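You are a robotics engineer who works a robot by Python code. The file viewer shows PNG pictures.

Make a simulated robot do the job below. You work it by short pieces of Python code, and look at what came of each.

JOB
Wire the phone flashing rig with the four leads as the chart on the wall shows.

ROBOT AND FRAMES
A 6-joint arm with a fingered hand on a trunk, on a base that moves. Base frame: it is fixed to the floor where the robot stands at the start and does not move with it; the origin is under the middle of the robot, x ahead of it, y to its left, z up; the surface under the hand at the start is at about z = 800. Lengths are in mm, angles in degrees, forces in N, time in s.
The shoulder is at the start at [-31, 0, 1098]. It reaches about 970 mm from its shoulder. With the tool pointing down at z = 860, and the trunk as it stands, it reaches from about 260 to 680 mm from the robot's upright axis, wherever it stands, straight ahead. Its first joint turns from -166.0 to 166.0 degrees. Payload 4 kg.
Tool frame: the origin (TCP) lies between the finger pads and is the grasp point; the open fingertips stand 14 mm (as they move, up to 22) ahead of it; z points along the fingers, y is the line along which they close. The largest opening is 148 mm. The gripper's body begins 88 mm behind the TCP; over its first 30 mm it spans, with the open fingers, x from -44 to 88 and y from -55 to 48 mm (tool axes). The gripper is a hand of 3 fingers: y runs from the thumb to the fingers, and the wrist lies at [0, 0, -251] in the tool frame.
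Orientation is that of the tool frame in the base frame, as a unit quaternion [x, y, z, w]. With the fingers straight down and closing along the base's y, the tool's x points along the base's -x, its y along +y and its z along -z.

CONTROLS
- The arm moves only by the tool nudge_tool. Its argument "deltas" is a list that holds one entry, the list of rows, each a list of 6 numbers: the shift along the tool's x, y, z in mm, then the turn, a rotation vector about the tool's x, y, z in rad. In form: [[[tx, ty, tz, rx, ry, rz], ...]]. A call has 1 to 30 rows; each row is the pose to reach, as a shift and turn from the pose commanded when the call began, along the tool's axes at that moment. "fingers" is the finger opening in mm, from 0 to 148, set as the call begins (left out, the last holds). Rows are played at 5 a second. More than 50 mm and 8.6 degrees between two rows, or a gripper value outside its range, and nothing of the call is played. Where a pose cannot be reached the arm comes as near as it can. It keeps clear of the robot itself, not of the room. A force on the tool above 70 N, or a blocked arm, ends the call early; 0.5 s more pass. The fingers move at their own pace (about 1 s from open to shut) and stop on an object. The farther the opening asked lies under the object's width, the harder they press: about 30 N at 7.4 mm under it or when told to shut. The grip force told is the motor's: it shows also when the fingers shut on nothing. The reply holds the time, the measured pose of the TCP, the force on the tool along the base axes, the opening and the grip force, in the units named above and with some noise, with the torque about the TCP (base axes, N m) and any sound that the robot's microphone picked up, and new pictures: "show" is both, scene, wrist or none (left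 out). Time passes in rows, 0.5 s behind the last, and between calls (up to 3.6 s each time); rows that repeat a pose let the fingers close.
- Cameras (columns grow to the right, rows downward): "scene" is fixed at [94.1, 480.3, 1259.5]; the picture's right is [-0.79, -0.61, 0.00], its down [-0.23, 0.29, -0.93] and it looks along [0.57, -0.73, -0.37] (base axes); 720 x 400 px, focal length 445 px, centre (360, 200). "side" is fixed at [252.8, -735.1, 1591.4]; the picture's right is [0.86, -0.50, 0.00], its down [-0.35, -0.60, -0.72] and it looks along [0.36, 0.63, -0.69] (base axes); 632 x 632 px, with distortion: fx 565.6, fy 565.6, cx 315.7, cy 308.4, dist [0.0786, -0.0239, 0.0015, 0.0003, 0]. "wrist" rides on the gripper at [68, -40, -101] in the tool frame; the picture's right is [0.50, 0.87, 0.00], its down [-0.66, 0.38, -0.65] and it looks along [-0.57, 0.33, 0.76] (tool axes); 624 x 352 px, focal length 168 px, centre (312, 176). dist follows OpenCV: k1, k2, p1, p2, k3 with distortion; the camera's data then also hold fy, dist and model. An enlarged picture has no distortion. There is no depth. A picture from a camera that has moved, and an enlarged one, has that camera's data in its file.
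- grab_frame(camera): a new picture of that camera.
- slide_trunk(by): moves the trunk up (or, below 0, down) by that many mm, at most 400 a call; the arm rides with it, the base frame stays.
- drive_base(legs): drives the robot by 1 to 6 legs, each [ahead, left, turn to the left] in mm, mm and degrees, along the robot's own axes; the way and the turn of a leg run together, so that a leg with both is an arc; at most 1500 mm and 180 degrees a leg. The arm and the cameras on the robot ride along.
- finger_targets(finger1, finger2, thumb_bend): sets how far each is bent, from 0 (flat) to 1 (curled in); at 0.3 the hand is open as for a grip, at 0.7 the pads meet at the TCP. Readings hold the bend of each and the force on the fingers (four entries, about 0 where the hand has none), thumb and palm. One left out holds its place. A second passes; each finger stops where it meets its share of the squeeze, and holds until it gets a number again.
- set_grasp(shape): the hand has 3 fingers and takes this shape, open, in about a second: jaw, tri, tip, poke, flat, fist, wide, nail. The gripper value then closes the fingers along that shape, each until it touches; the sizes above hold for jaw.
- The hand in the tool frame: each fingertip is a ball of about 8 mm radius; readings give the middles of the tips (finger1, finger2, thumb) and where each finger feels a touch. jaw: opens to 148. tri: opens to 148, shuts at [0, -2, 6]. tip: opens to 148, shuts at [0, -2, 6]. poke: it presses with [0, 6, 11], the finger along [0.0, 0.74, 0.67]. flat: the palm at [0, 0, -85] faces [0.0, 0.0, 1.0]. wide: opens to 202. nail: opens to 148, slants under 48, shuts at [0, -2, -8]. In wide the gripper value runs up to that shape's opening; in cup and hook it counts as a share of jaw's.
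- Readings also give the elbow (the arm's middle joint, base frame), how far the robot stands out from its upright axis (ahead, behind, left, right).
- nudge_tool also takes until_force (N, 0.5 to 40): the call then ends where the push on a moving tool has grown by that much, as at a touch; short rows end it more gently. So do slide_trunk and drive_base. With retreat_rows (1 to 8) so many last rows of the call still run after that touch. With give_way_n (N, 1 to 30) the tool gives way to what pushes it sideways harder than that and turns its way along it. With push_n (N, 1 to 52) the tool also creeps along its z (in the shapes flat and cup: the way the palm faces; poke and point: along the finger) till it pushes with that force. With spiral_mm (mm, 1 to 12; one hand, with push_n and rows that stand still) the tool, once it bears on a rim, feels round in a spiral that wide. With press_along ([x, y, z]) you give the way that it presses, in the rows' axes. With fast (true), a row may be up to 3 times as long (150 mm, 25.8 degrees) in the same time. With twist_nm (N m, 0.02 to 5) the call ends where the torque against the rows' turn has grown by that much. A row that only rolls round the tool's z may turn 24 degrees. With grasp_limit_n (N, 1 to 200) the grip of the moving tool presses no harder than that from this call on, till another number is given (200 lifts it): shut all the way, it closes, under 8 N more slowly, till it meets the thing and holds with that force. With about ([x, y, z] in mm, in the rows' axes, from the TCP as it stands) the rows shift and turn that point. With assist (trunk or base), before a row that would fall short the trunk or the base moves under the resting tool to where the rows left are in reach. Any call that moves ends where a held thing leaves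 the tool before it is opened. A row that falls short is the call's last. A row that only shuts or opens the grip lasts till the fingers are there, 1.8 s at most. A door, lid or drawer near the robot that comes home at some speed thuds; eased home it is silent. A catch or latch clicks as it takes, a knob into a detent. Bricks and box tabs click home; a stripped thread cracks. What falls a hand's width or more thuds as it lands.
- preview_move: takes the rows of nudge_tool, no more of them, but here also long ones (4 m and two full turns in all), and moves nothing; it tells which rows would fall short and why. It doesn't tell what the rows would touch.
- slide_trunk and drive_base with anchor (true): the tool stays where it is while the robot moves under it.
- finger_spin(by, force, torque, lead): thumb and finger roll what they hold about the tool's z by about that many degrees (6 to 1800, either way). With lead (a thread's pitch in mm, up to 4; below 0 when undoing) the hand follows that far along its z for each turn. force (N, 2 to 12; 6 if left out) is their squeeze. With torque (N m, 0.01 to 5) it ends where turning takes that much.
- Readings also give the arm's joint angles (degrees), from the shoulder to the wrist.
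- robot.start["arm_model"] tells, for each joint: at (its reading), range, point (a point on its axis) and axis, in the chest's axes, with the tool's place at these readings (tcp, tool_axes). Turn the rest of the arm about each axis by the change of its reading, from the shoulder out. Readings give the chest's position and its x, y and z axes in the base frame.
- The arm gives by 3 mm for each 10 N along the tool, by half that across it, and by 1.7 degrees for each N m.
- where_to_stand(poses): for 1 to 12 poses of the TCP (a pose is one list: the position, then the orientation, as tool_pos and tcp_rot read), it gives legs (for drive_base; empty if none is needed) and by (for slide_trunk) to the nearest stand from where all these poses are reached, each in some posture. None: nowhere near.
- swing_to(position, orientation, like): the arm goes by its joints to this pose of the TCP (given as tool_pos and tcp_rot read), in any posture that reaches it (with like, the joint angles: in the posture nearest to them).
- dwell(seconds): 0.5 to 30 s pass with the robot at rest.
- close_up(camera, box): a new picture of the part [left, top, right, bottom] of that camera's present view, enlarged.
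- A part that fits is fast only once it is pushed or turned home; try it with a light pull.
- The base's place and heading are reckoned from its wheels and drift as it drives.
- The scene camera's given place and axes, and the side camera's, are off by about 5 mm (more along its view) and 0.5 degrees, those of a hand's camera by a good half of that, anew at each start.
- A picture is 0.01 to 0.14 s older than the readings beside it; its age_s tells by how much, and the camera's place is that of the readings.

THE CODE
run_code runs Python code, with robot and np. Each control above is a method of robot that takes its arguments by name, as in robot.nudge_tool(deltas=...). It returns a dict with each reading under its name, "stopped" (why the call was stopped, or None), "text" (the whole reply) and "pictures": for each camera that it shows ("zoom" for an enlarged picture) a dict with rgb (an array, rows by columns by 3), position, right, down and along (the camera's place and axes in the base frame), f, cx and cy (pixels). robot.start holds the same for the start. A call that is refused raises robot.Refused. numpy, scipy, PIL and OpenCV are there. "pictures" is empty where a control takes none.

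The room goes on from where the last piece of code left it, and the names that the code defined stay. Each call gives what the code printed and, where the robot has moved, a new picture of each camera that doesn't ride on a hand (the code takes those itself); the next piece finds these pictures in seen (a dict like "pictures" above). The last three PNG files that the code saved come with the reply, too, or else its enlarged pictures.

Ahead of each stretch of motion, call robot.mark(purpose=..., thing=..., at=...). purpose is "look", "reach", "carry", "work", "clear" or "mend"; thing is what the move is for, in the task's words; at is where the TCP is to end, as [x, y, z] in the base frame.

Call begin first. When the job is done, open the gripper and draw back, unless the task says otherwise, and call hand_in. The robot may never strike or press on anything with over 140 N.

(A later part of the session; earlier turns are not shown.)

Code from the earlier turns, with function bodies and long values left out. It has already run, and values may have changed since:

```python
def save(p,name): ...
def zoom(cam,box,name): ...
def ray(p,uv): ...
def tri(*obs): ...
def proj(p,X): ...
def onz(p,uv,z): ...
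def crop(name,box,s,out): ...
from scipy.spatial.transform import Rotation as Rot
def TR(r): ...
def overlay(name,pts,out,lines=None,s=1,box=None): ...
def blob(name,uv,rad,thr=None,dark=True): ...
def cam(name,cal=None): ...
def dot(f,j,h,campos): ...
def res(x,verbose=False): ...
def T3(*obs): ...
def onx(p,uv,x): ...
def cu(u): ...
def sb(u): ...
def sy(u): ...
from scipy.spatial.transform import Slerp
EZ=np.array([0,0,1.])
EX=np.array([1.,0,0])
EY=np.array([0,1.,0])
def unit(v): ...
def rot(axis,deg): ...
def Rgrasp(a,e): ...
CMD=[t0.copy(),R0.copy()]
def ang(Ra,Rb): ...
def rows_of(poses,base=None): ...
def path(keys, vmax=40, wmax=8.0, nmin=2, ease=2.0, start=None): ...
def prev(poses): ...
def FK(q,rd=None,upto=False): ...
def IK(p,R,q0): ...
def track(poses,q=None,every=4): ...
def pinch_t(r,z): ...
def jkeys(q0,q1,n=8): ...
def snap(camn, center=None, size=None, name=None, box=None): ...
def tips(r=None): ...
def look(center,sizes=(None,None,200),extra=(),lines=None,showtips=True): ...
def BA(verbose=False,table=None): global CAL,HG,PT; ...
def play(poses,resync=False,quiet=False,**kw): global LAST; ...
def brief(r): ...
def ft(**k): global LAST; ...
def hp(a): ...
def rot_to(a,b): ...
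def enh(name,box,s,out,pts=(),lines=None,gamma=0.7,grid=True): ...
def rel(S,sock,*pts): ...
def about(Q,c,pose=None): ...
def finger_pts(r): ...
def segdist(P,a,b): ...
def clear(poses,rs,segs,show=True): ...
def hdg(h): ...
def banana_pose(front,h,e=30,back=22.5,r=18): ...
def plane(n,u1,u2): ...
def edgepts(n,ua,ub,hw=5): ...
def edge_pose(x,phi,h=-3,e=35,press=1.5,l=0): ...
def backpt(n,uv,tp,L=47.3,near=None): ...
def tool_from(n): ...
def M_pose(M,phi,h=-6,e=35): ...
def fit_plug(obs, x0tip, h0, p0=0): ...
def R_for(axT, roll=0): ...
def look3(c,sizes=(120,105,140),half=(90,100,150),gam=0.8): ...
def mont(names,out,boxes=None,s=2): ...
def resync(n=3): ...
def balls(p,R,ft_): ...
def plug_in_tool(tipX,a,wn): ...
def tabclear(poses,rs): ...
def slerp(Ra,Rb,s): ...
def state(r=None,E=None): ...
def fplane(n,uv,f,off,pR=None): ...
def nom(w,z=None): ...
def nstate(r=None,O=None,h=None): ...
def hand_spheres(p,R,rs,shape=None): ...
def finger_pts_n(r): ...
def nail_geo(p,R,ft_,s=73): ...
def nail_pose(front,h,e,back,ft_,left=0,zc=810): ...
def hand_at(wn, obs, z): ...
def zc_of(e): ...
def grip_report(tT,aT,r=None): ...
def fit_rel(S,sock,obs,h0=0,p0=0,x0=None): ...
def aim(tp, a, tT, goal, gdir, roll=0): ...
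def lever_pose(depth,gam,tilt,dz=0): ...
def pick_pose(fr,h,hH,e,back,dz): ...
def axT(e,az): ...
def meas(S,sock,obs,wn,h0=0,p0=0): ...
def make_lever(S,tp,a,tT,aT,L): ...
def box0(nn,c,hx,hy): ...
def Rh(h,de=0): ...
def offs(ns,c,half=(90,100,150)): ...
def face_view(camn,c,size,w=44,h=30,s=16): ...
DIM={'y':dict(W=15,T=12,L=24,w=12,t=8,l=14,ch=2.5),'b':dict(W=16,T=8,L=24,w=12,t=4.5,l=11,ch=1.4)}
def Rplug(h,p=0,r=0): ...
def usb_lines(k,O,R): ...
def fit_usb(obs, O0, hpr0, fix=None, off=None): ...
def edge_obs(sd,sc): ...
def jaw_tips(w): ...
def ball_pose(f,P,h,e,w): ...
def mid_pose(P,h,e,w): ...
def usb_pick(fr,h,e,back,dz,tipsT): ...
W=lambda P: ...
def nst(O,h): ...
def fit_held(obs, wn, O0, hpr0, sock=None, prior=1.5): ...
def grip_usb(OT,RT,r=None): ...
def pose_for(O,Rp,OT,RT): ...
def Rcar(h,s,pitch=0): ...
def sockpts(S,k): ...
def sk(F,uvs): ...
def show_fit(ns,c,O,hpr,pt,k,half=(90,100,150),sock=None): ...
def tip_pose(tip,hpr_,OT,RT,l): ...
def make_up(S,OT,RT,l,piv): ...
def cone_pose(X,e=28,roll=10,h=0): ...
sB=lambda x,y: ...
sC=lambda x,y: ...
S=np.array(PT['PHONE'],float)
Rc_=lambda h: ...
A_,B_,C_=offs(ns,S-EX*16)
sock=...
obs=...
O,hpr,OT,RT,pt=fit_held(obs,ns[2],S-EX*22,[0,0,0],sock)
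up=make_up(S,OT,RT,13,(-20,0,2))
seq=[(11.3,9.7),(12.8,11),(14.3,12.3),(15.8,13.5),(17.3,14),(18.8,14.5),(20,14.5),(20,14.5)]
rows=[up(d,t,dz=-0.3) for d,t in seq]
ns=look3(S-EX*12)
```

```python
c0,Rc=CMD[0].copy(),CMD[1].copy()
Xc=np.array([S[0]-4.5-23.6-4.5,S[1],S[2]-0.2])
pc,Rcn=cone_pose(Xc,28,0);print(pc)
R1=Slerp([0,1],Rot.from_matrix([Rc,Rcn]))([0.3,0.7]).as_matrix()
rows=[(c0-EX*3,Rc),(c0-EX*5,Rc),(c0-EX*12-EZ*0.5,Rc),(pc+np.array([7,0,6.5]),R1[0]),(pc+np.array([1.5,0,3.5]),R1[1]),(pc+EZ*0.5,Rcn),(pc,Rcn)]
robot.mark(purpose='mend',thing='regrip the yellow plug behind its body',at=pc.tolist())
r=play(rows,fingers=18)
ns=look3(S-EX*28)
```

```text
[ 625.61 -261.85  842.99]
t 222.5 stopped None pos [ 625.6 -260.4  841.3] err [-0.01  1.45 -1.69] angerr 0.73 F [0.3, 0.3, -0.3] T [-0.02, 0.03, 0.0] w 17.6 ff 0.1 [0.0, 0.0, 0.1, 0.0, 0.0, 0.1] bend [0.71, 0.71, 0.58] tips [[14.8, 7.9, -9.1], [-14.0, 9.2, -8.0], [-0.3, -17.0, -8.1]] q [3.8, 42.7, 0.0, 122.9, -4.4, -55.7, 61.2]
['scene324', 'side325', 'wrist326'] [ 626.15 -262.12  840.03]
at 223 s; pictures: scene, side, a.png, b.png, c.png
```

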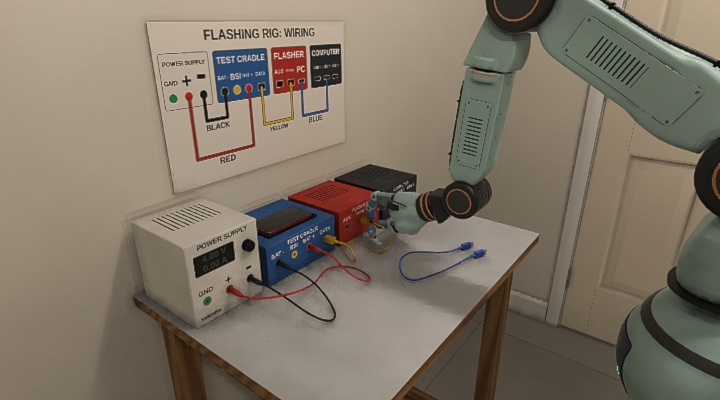

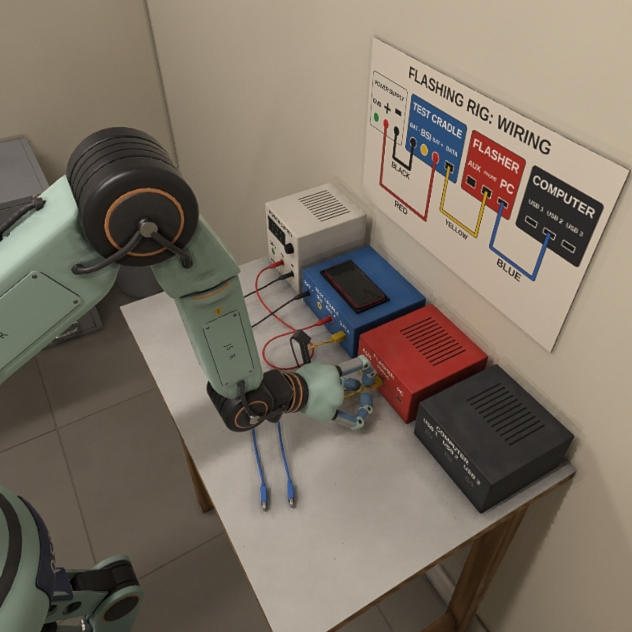

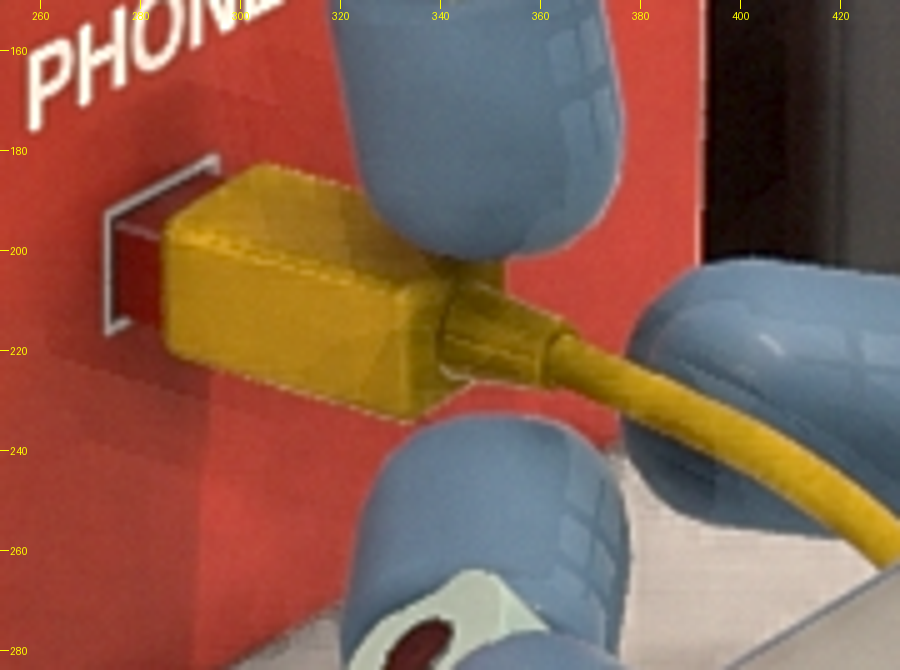

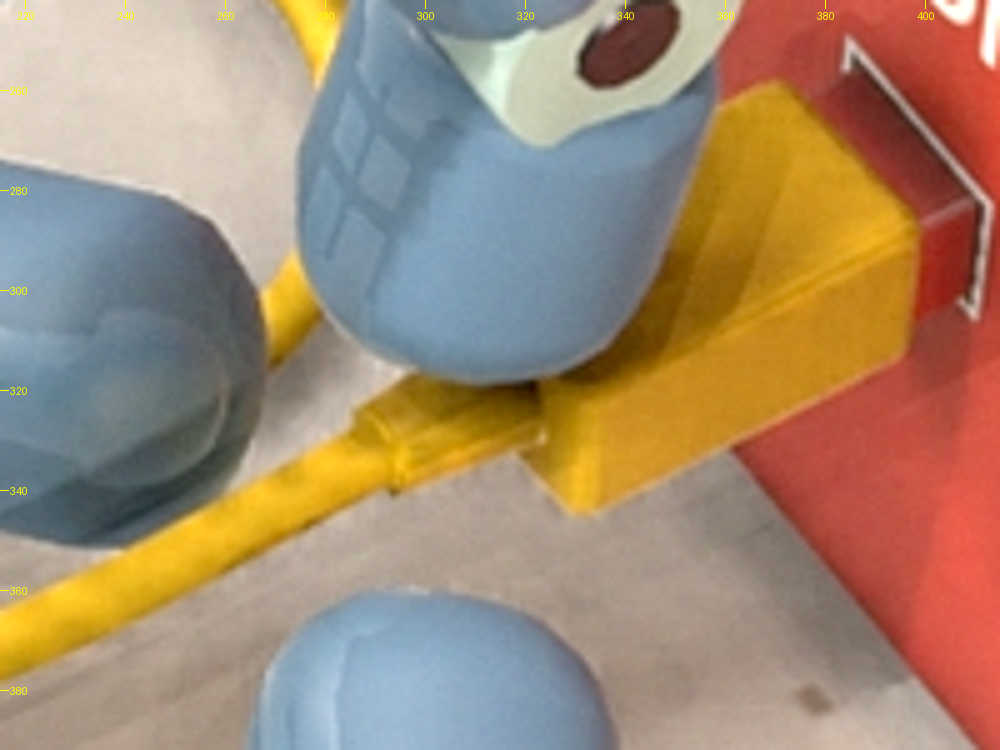

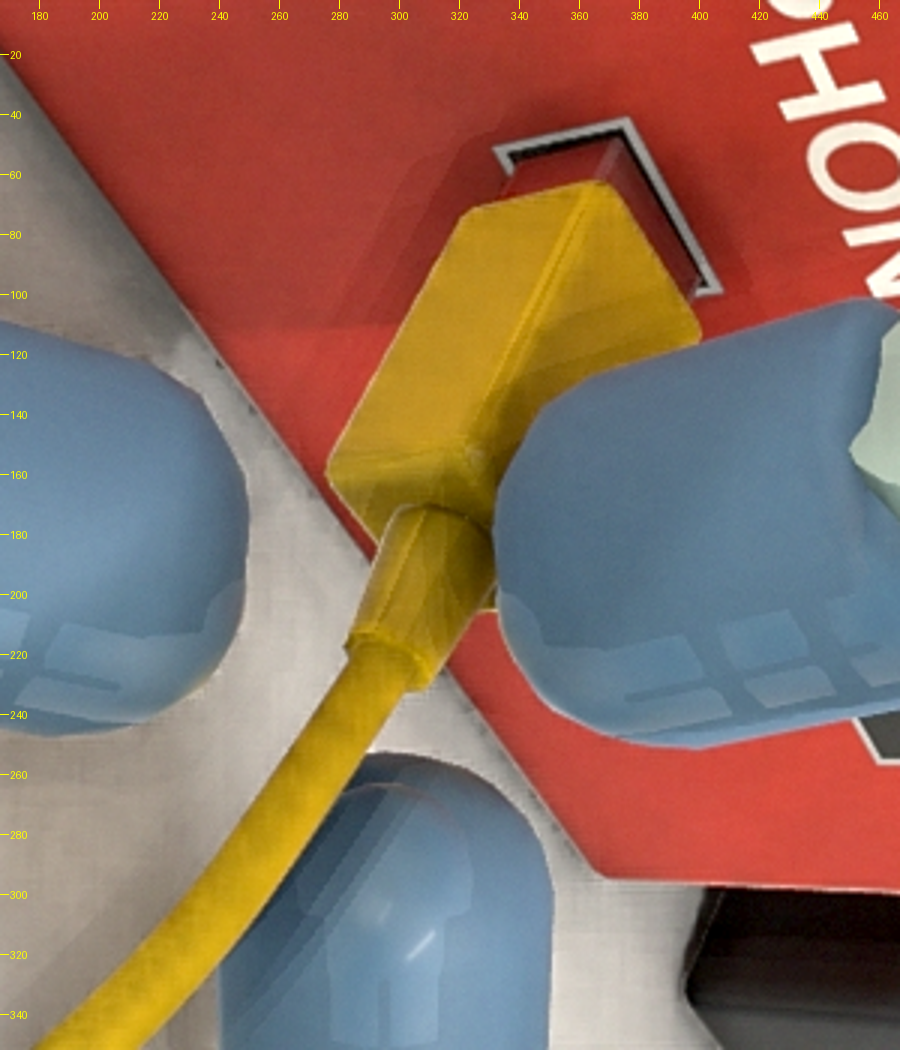

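```python
A_,B_,C_=offs(ns,S-EX*28)
sock=sk(A_,[(104,214),(220,153),None,(106,338)])+sk(B_,[(846,34),(992,204),(976,321),None])+sk(C_,[(629,117),(723,294),None,(492,147)])
obs=[A_(406,296)+((-23.3,6.7,5.4),),A_(409,425)+((-23.3,6.7,-5.4),),A_(163,226)+((0,6.7,5.4),),A_(166,352)+((0,6.7,-5.4),),A_(265,163)+((0,-6.7,5.4),),
     B_(781,79)+((0,6.7,5.4),),B_(920,228)+((0,-6.7,5.4),),B_(909,354)+((0,-6.7,-5.4),),B_(582,520)+((-23.3,-6.7,-5.4),),B_(375,452)+((-32.6,0,0),),
     C_(472,452)+((-23.3,6.7,5.4),),C_(323,470)+((-23.3,6.7,-5.4),),C_(387,666)+((-32.6,0,0),),C_(604,180)+((0,6.7,5.4),),C_(468,209)+((0,6.7,-5.4),),C_(704,337)+((0,-6.7,5.4),)]
O,hpr,OT,RT,pt=fit_held(obs,ns[2],S-EX*5,[0,0,0],sock)
dep=(O+Rplug(*hpr)[:,0]*13-S)[0];ap=RT.T@(np.array([0,0,1.])-OT);print('depth',dep,'aperture',ap)
if abs(ap[1])<2.5 and abs(ap[2])<2.5 and -31<ap[0]<-25:
    CMD[0]=pt.copy();c0,Rc=CMD[0].copy(),CMD[1].copy();c0=c0+np.array([0,-ap[1]*0.8,(0.2-ap[2])*0.8])
    tot=(13-dep)+(-ap[0]-26.5)+7.5
    rows=[(c0+EX*d,Rc) for d in np.r_[0.3,np.linspace(1.2,tot,8),tot]]
    robot.mark(purpose='work',thing='yellow lead plug into flasher PHONE',at=(c0+EX*(tot-7.5)).tolist())
    r=play(rows,fingers=0,grasp_limit_n=12,until_force=17)
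    ns=look3(S-EX*20)
```

```text
O [ 654.47 -262.26  842.77] h,p,r [ 1.46 -0.77 -1.13] hand [ 624.16 -261.18  842.62] vs CMD [-1.45  0.67 -0.37] 
res [ 1.1  0.   0.9  0.1 -0.3 -0.2 -0.3  0.2 -0.4  0.2  0.4 -1.1  1.3  0.1  0.4  0.1 -1.5  0.8 -0.2 -0.3 -1.4  0.3 -0.1  0.7  0.8 -0.9  0.6 -0.4  0.   0.2 -0.1 -0.2 -0.3 -0.1  0.9  0.4 -0.5 -0.  -0.7
  0.3 -0.2]
in tool O [11.9   8.12 26.69] axis [0.41 0.21 0.89] off z 27.3
depth 8.374323976201708 aperture [-29.38   1.85  -0.98]
t 224.7 stopped None pos [ 634.3 -261.2  841.9] err [-4.87  1.46 -1.67] angerr 0.63 F [-15.1, 1.3, 1.6] T [-0.02, -0.06, 0.01] w 3.7 ff 4.6 [7.9, 7.0, 0.1, 0.1, 7.5, 0.0] bend [0.75, 0.74, 0.63] tips [[7.2, 3.8, -9.9], [-8.8, 3.4, -7.6], [-0.2, -9.4, -9.2]] q [3.8, 42.9, 0.0, 121.2, -4.5, -54.4, 61.3]
  extra {'touch': [[3.2, 1.1, -3.5], [-5.2, 0.3, -5.2], [-1.2, -4.3, -5.9]], 'heard': 'snap'}
['scene327', 'side328', 'wrist329'] [ 634.06 -262.06  841.66]
at 225 s; pictures: scene, side, a.png, b.png, c.png
```

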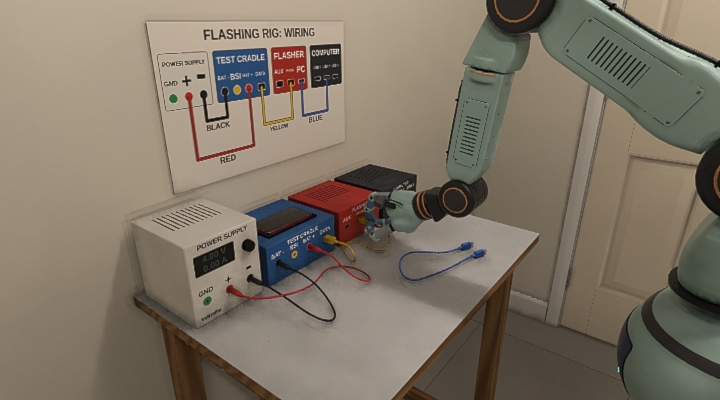

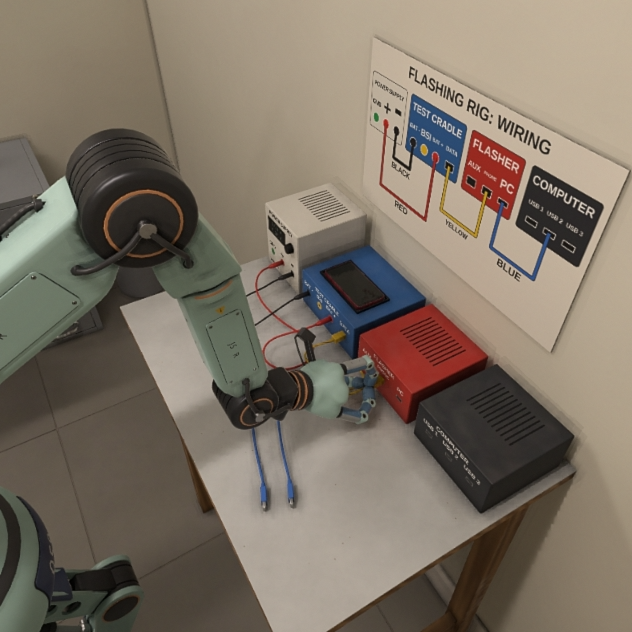

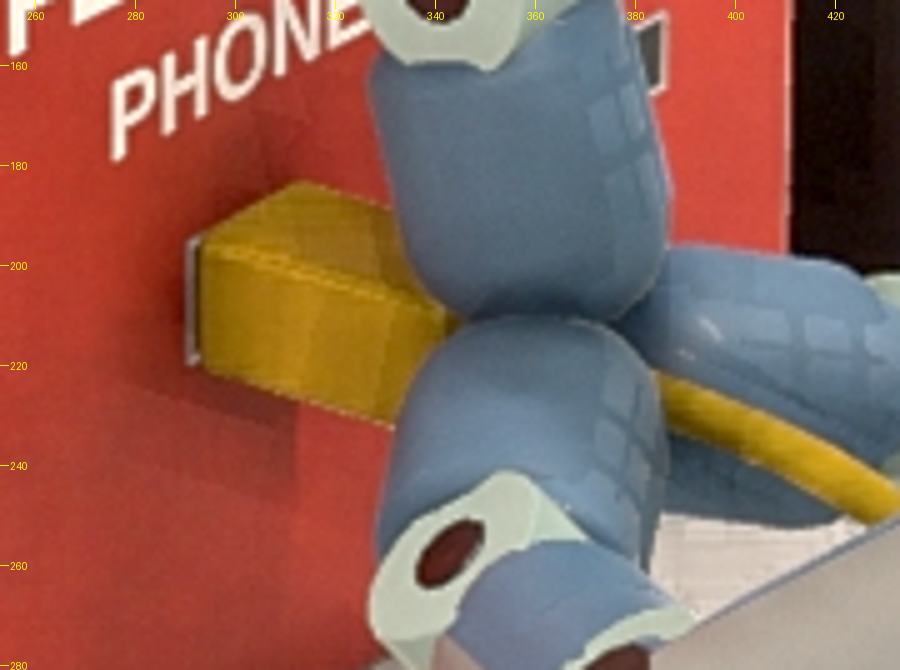

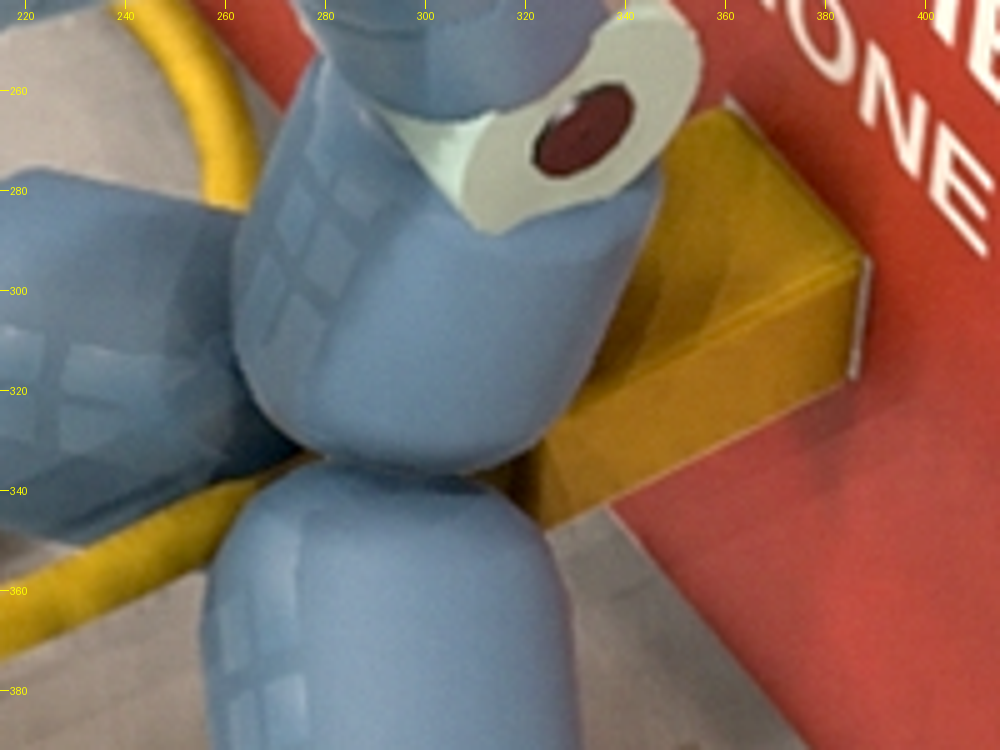

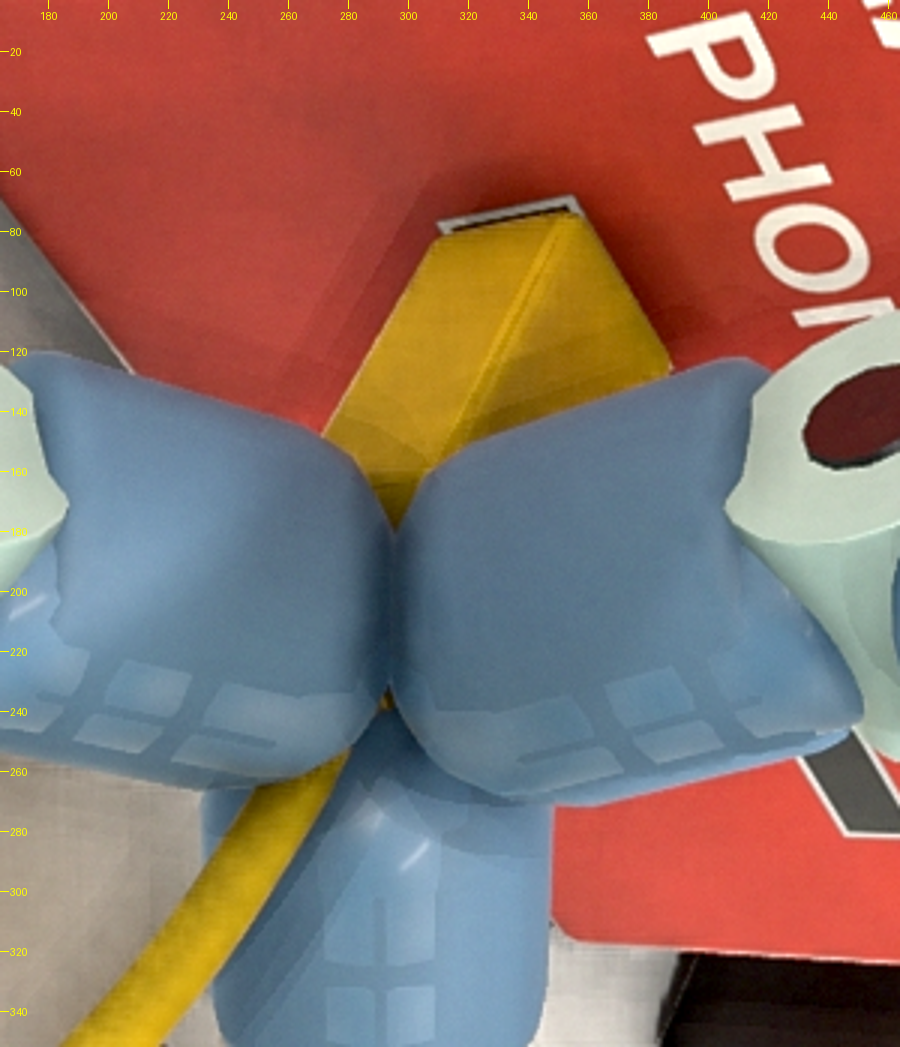

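```python
p0,R0_=CMD[0].copy(),CMD[1].copy()
rows=[(p0-EX*d,R0_) for d in (4.5,8.5,10.5,10.5,10.5)]
robot.mark(purpose='work',thing='light pull on yellow plug in PHONE',at=rows[-1][0].tolist())
r=play(rows)
n=snap('side',S-EX*20,105);u=proj(cam(n),S-EX*20);enh(n,(int(u[0]-100),int(u[1]-75),int(u[0]+100),int(u[1]+75)),4,'a.png')
cA=np.array([415,-340,808.])
sd=snap('side',cA,105);sc=snap('scene',cA,120)
enh(sd,(140,140,500,480),3,'b.png',gamma=0.8);enh(sc,(230,110,500,290),5,'c.png',gamma=0.8)
```

```text
t 225.8 stopped None pos [ 631.4 -261.4  841.6] err [ 2.73  1.26 -1.97] angerr 0.38 F [0.2, 1.3, 0.8] T [0.01, -0.03, -0.02] w 1.6 ff 5.4 [4.3, 1.8, 0.1, 0.1, 2.7, 0.0] bend [0.75, 0.74, 0.63] tips [[6.4, 4.2, -9.5], [-8.3, 4.0, -8.2], [0.0, -9.4, -7.7]] q [3.8, 42.8, 0.0, 122.1, -4.5, -55.3, 61.2]
  extra {'mean force': [0.24, 1.35, 0.46], 'touch': [[3.2, 1.5, -2.4], [-3.0, 0.7, -3.9], [0.8, -4.1, -5.1]]}
at 226 s; pictures: scene, side, a.png, b.png, c.png
```

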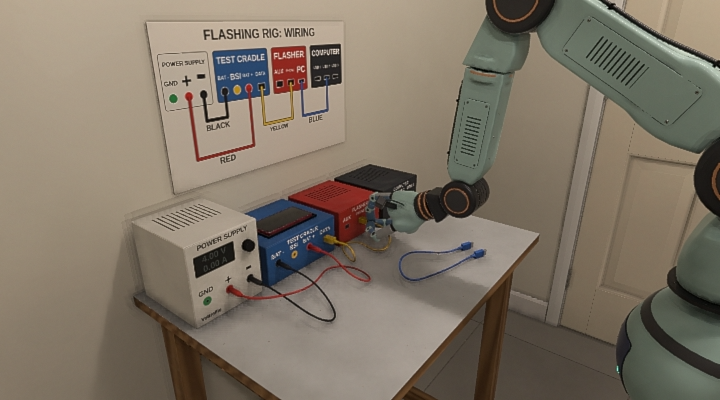

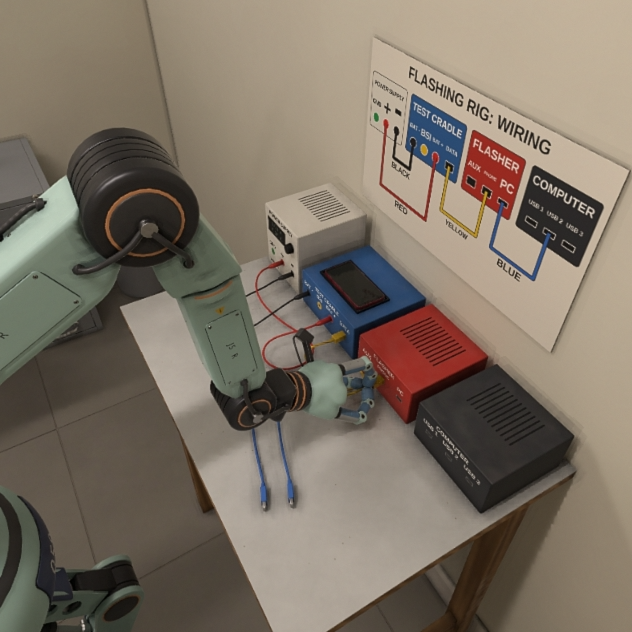

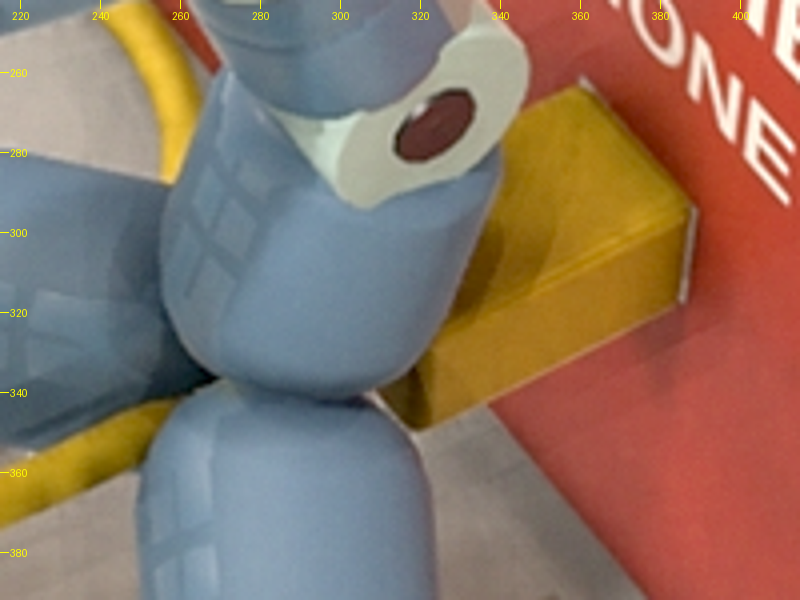

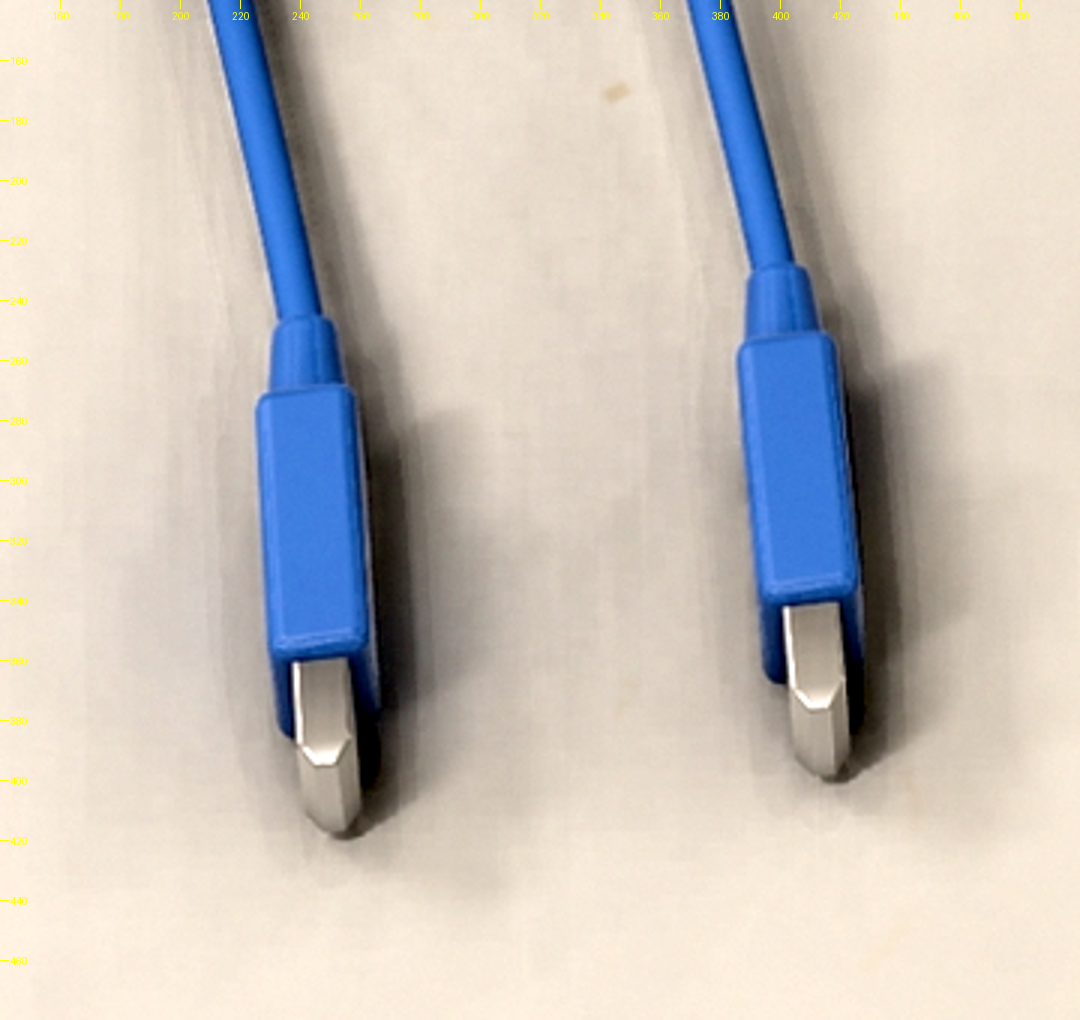

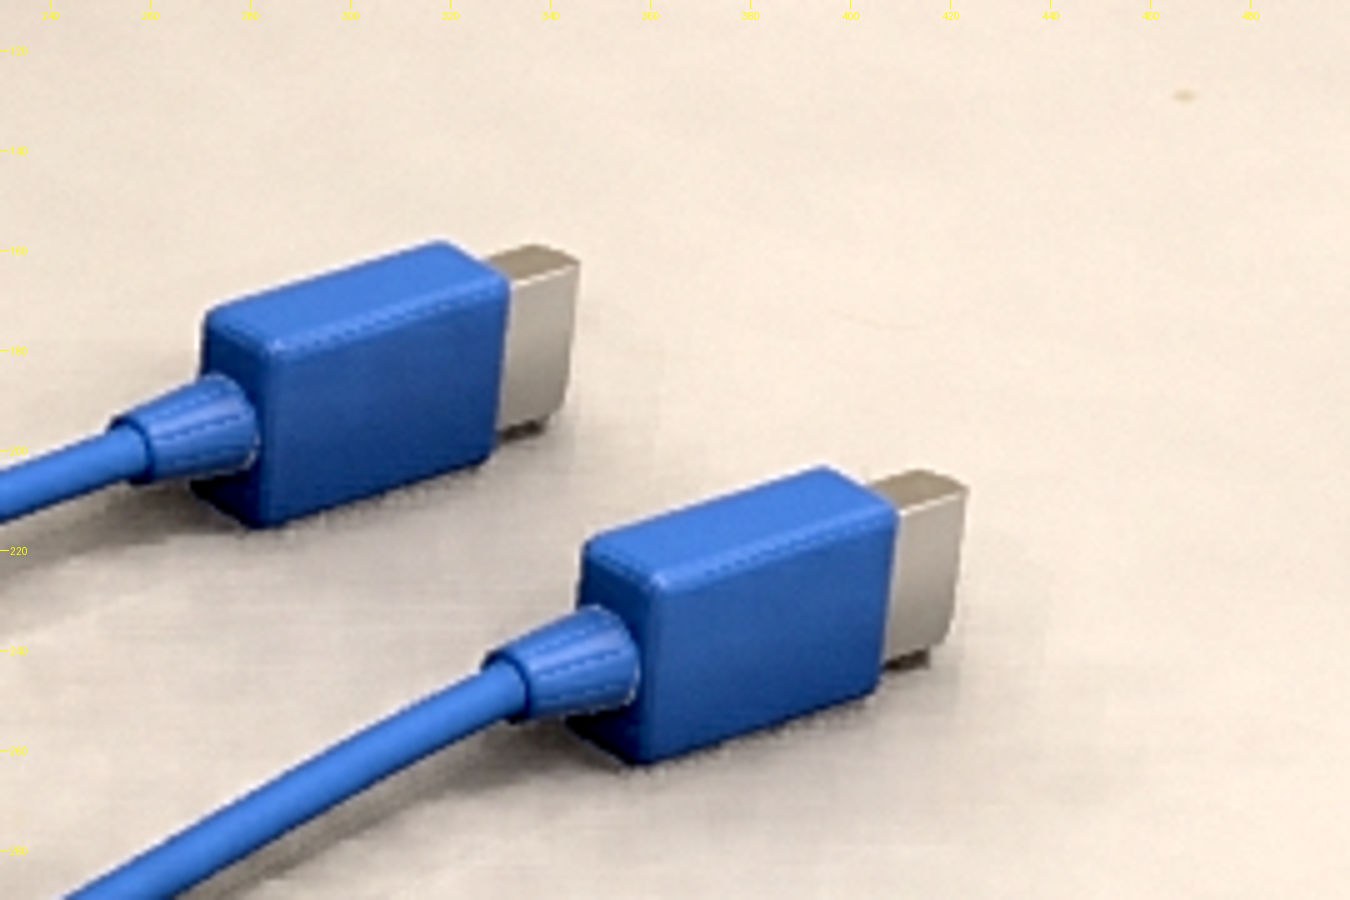

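```python
DIM['b'].update(W=16,T=8,L=23.6,w=12,t=4.5,l=9.2,ch=1.3)
sB=lambda x,y:(sd,np.array([140,140])+np.array([x,y])/3)
sC=lambda x,y:(sc,np.array([230,110])+np.array([x,y])/5)
def edge_obs(s_,c_):
    P=[(-23.3,7.7,3.7),(-23.3,7.7,-3.7),(-0.3,7.7,3.7),(-0.3,7.7,-3.7)]
    return [sB(*a)+(p,) for a,p in zip(s_,P)]+[sC(*a)+(p,) for a,p in zip(c_,P+[(-23.3,-7.7,3.7)])]
BA=fit_usb(edge_obs([(258,392),(354,384),(271,651),(367,644)],[(657,583),(585,540),(898,510),(826,463),(643,768)]),[395,-340,808.2],[-114,0,90],{4:0,5:90})
BB=fit_usb(edge_obs([(739,340),(834,331),(761,596),(857,588)],[(272,350),(205,312),(512,282),(442,238),(258,532)]),[430,-356,808.2],[-114,0,90],{4:0,5:90})
L=usb_lines('b',BA[0],Rplug(*BA[1]))+usb_lines('b',BB[0],Rplug(*BB[1]))
enh(sd,(200,210,450,440),4,'b.png',gamma=0.9,lines=L);enh(sc,(250,140,440,275),7,'c.png',gamma=0.9,lines=L)
p0,R0_=CMD[0].copy(),CMD[1].copy()
r=play([(p0-EX*d,R0_) for d in (2.2,2.2,2.2)])
n=snap('side',S-EX*20,105);u=proj(cam(n),S-EX*20);enh(n,(int(u[0]-100),int(u[1]-75),int(u[0]+100),int(u[1]+75)),4,'a.png')
```

```text
O [ 393.   -343.82  808.26] h,p,r [-113.75    0.     90.  ] res [ 1.2  0.2 -0.9 -0.3  1.2 -0.1 -0.3 -1.   0.4 -0.   0.2 -0.3  1.5 -0.5  1.2  0.2 -1.1  1.6]
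O [ 429.57 -359.63  808.25] h,p,r [-113.81    0.     90.  ] res [ 1.3 -0.2 -0.7 -0.3  1.4 -0.2 -0.4 -0.7  0.5  0.2  0.3 -0.5  1.  -0.2  1.3  0.4 -0.4  1.4]
t 226.5 stopped None pos [ 629.4 -260.7  841.8] err [ 2.93  1.96 -1.77] angerr 0.39 F [2.4, 0.5, -0.2] T [-0.01, 0.03, -0.04] w 0.7 ff 5.0 [4.0, 1.2, 0.0, 0.1, 1.9, 0.0] bend [0.75, 0.74, 0.63] tips [[6.4, 4.2, -9.5], [-7.2, 3.0, -8.2], [0.0, -9.4, -7.7]] q [3.9, 42.7, 0.0, 122.3, -4.5, -55.6, 61.2]
  extra {'mean force': [2.2, 1.64, 0.13], 'touch': [[2.1, 1.3, -2.9], [-1.6, 2.3, -5.1], [0.6, -3.4, -4.7]]}
at 227 s; pictures: scene, side, b.png, c.png, a.png
```

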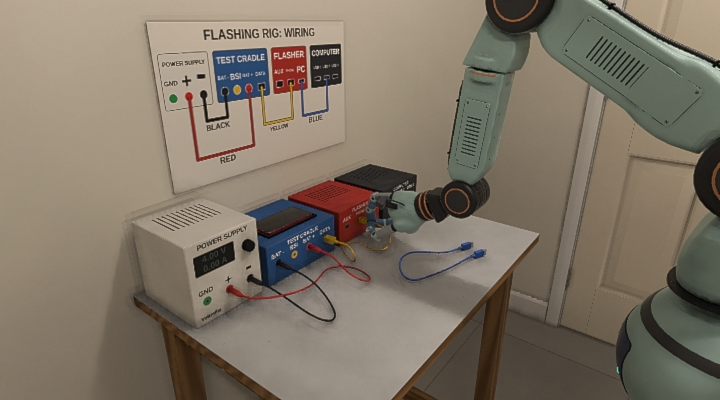

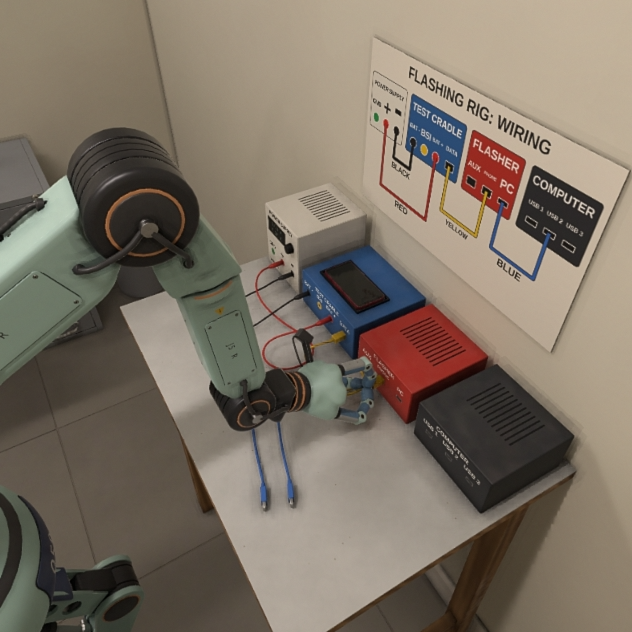

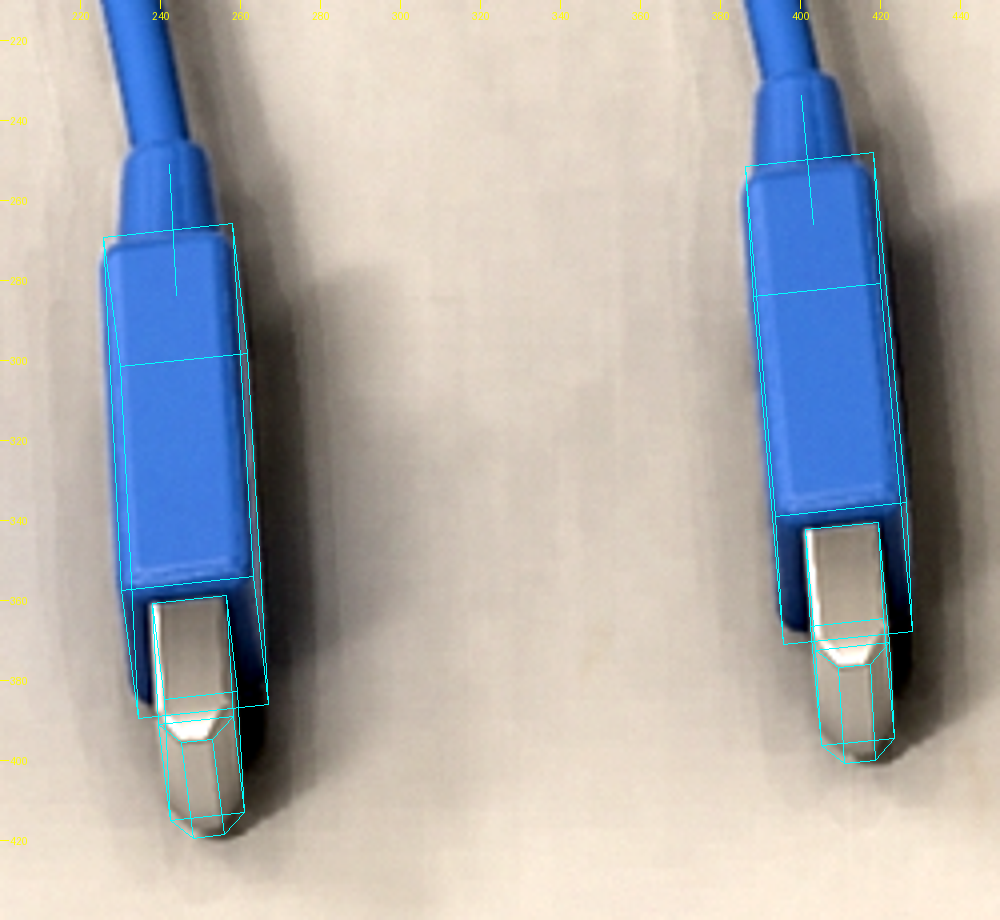

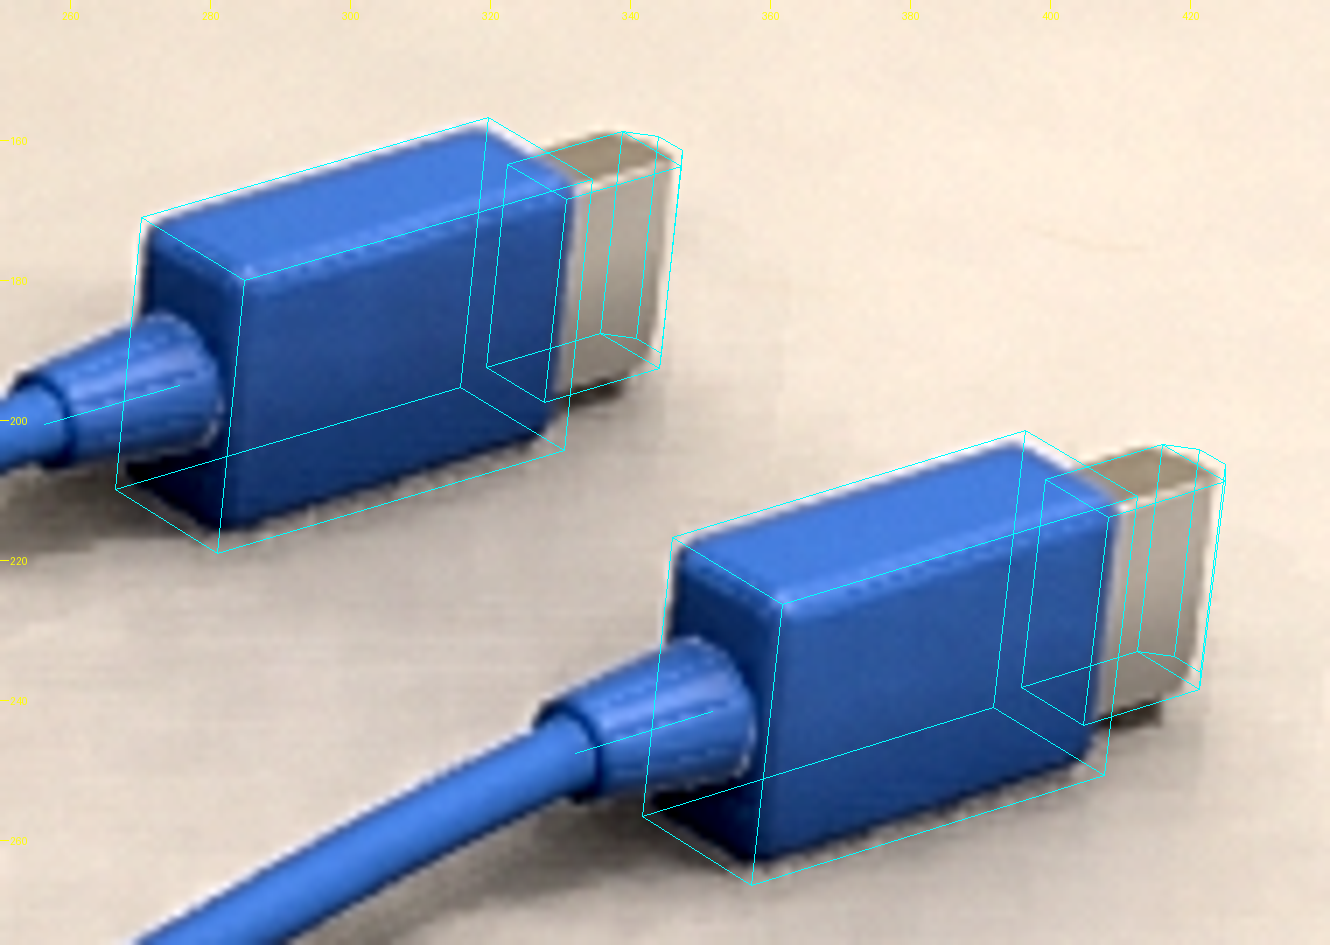

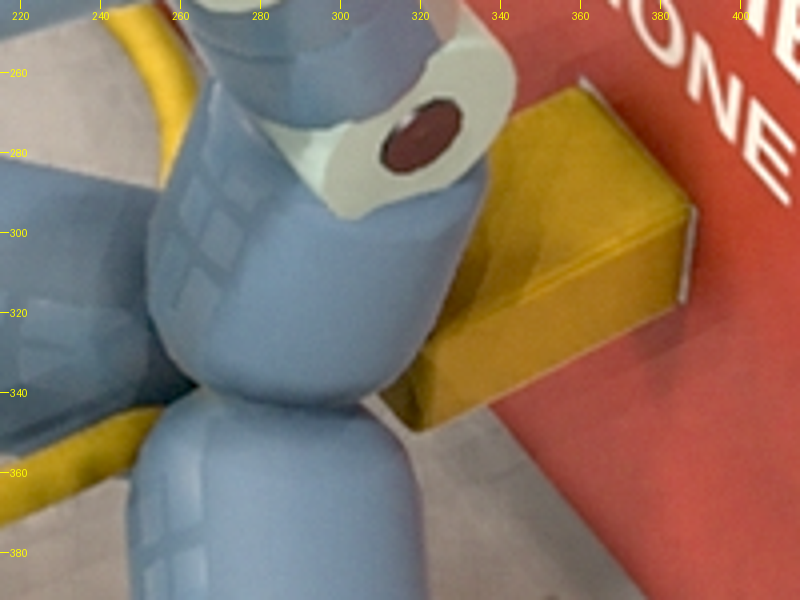

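```python
DIM['b'].update(l=8.9,L=23.2,W=15.7)
CMD[0]=CMD[0]+np.array([0.5,0.3,0])
c0,Rc=CMD[0].copy(),CMD[1].copy()
hU=-113.8;aU=hdg(hU);lU=hdg(hU+90)
PB=BB[0]-aU*13-lU*15.5;PB[2]=800.2+14.8
pT,RT_=ball_pose(1,PB,hU,48,84);pH=pT+EZ*17
k1=(c0+np.array([-4,0,13]),Rc);k2=(c0+np.array([-24,-4,38]),rot(EZ,-4)@rot(EY,3)@Rc)
rowsA=[(c0+EX*1,Rc),(c0+np.array([0.5,0,1.5]),Rc),(c0+np.array([-1,0,6]),Rc),k1,((k1[0]+k2[0])/2+EZ*2,rot(EZ,-2)@Rc),k2]
keys=[(np.array([555,-300,900.]),Rgrasp(hdg(-40),41)),(np.array([490,-345,895.]),Rgrasp(hdg(-90),47)),(pH+EZ*14,RT_),(pH,RT_)]
rows=path(keys,vmax=38,wmax=8.2,start=k2)
print(len(rows),pH);track(rows,every=3)
robot.mark(purpose='clear',thing='yellow lead plug in flasher PHONE',at=k2[0].tolist())
r=play(rowsA,fingers=20)
robot.mark(purpose='reach',thing='blue lead plug (to tip it flat)',at=pT.tolist())
r=play(rows,fingers=84)
cU=BB[0]-aU*8-lU*12+EZ*8
ns=look3(cU,half=(130,170,170))
```

```text
16 [ 454.24 -374.53  851.52]
0 [ 600.35 -268.21  883.09] [  1.99  33.3    0.   129.2    3.9  -49.84  59.87] 0.0
3 [ 571.47 -288.49  897.14] [ -5.33  27.92   0.   128.88  40.73 -41.29  48.32] 0.0
6 [ 540.11 -310.16  899.74] [ -9.49  27.41   0.   122.97  80.76 -41.9   31.89] 0.0
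9 [ 509.01 -331.2   897.45] [ -9.33  29.69   0.   114.96 109.22 -49.4   24.64] 0.0
12 [ 470.83 -360.51  888.22] [ -4.76  32.82   0.   108.2  127.86 -57.13  25.02] 0.0
15 [ 454.24 -374.53  851.52] [ -1.44  38.84   0.   103.38 134.83 -59.21  29.46] 0.0
t 228.2 stopped None pos [ 603.3 -264.4  879.8] err [ 0.33  1.96 -1.77] angerr 0.25 F [-0.2, -0.1, -0.6] T [0.03, -0.04, -0.01] w 19.4 ff 0.1 [0.0, 0.0, 0.0, 0.1, 0.1, 0.0] bend [0.7, 0.7, 0.58] tips [[16.0, 8.8, -8.3], [-14.6, 9.1, -8.3], [-0.5, -18.6, -8.2]] q [2.5, 34.1, 0.0, 128.6, 1.1, -50.3, 60.3]
t 231.8 stopped None pos [ 454.4 -371.8  851.1] err [ 0.16  2.73 -0.42] angerr 0.59 F [0.1, -0.2, -0.4] T [0.01, -0.05, -0.03] w 84.6 ff 0.0 [0.0, 0.0, 0.0, 0.0, 0.0, 0.1] bend [0.47, 0.47, 0.47] tips [[42.6, 25.2, 6.2], [-42.9, 25.3, 5.6], [0.6, -49.0, 6.5]] q [-1.6, 39.3, 0.0, 102.7, 135.0, -60.0, 29.1]
['scene334', 'side335', 'wrist336'] [ 453.18 -373.58  852.55]
at 232 s; pictures: scene, side, a.png, b.png, c.png
```

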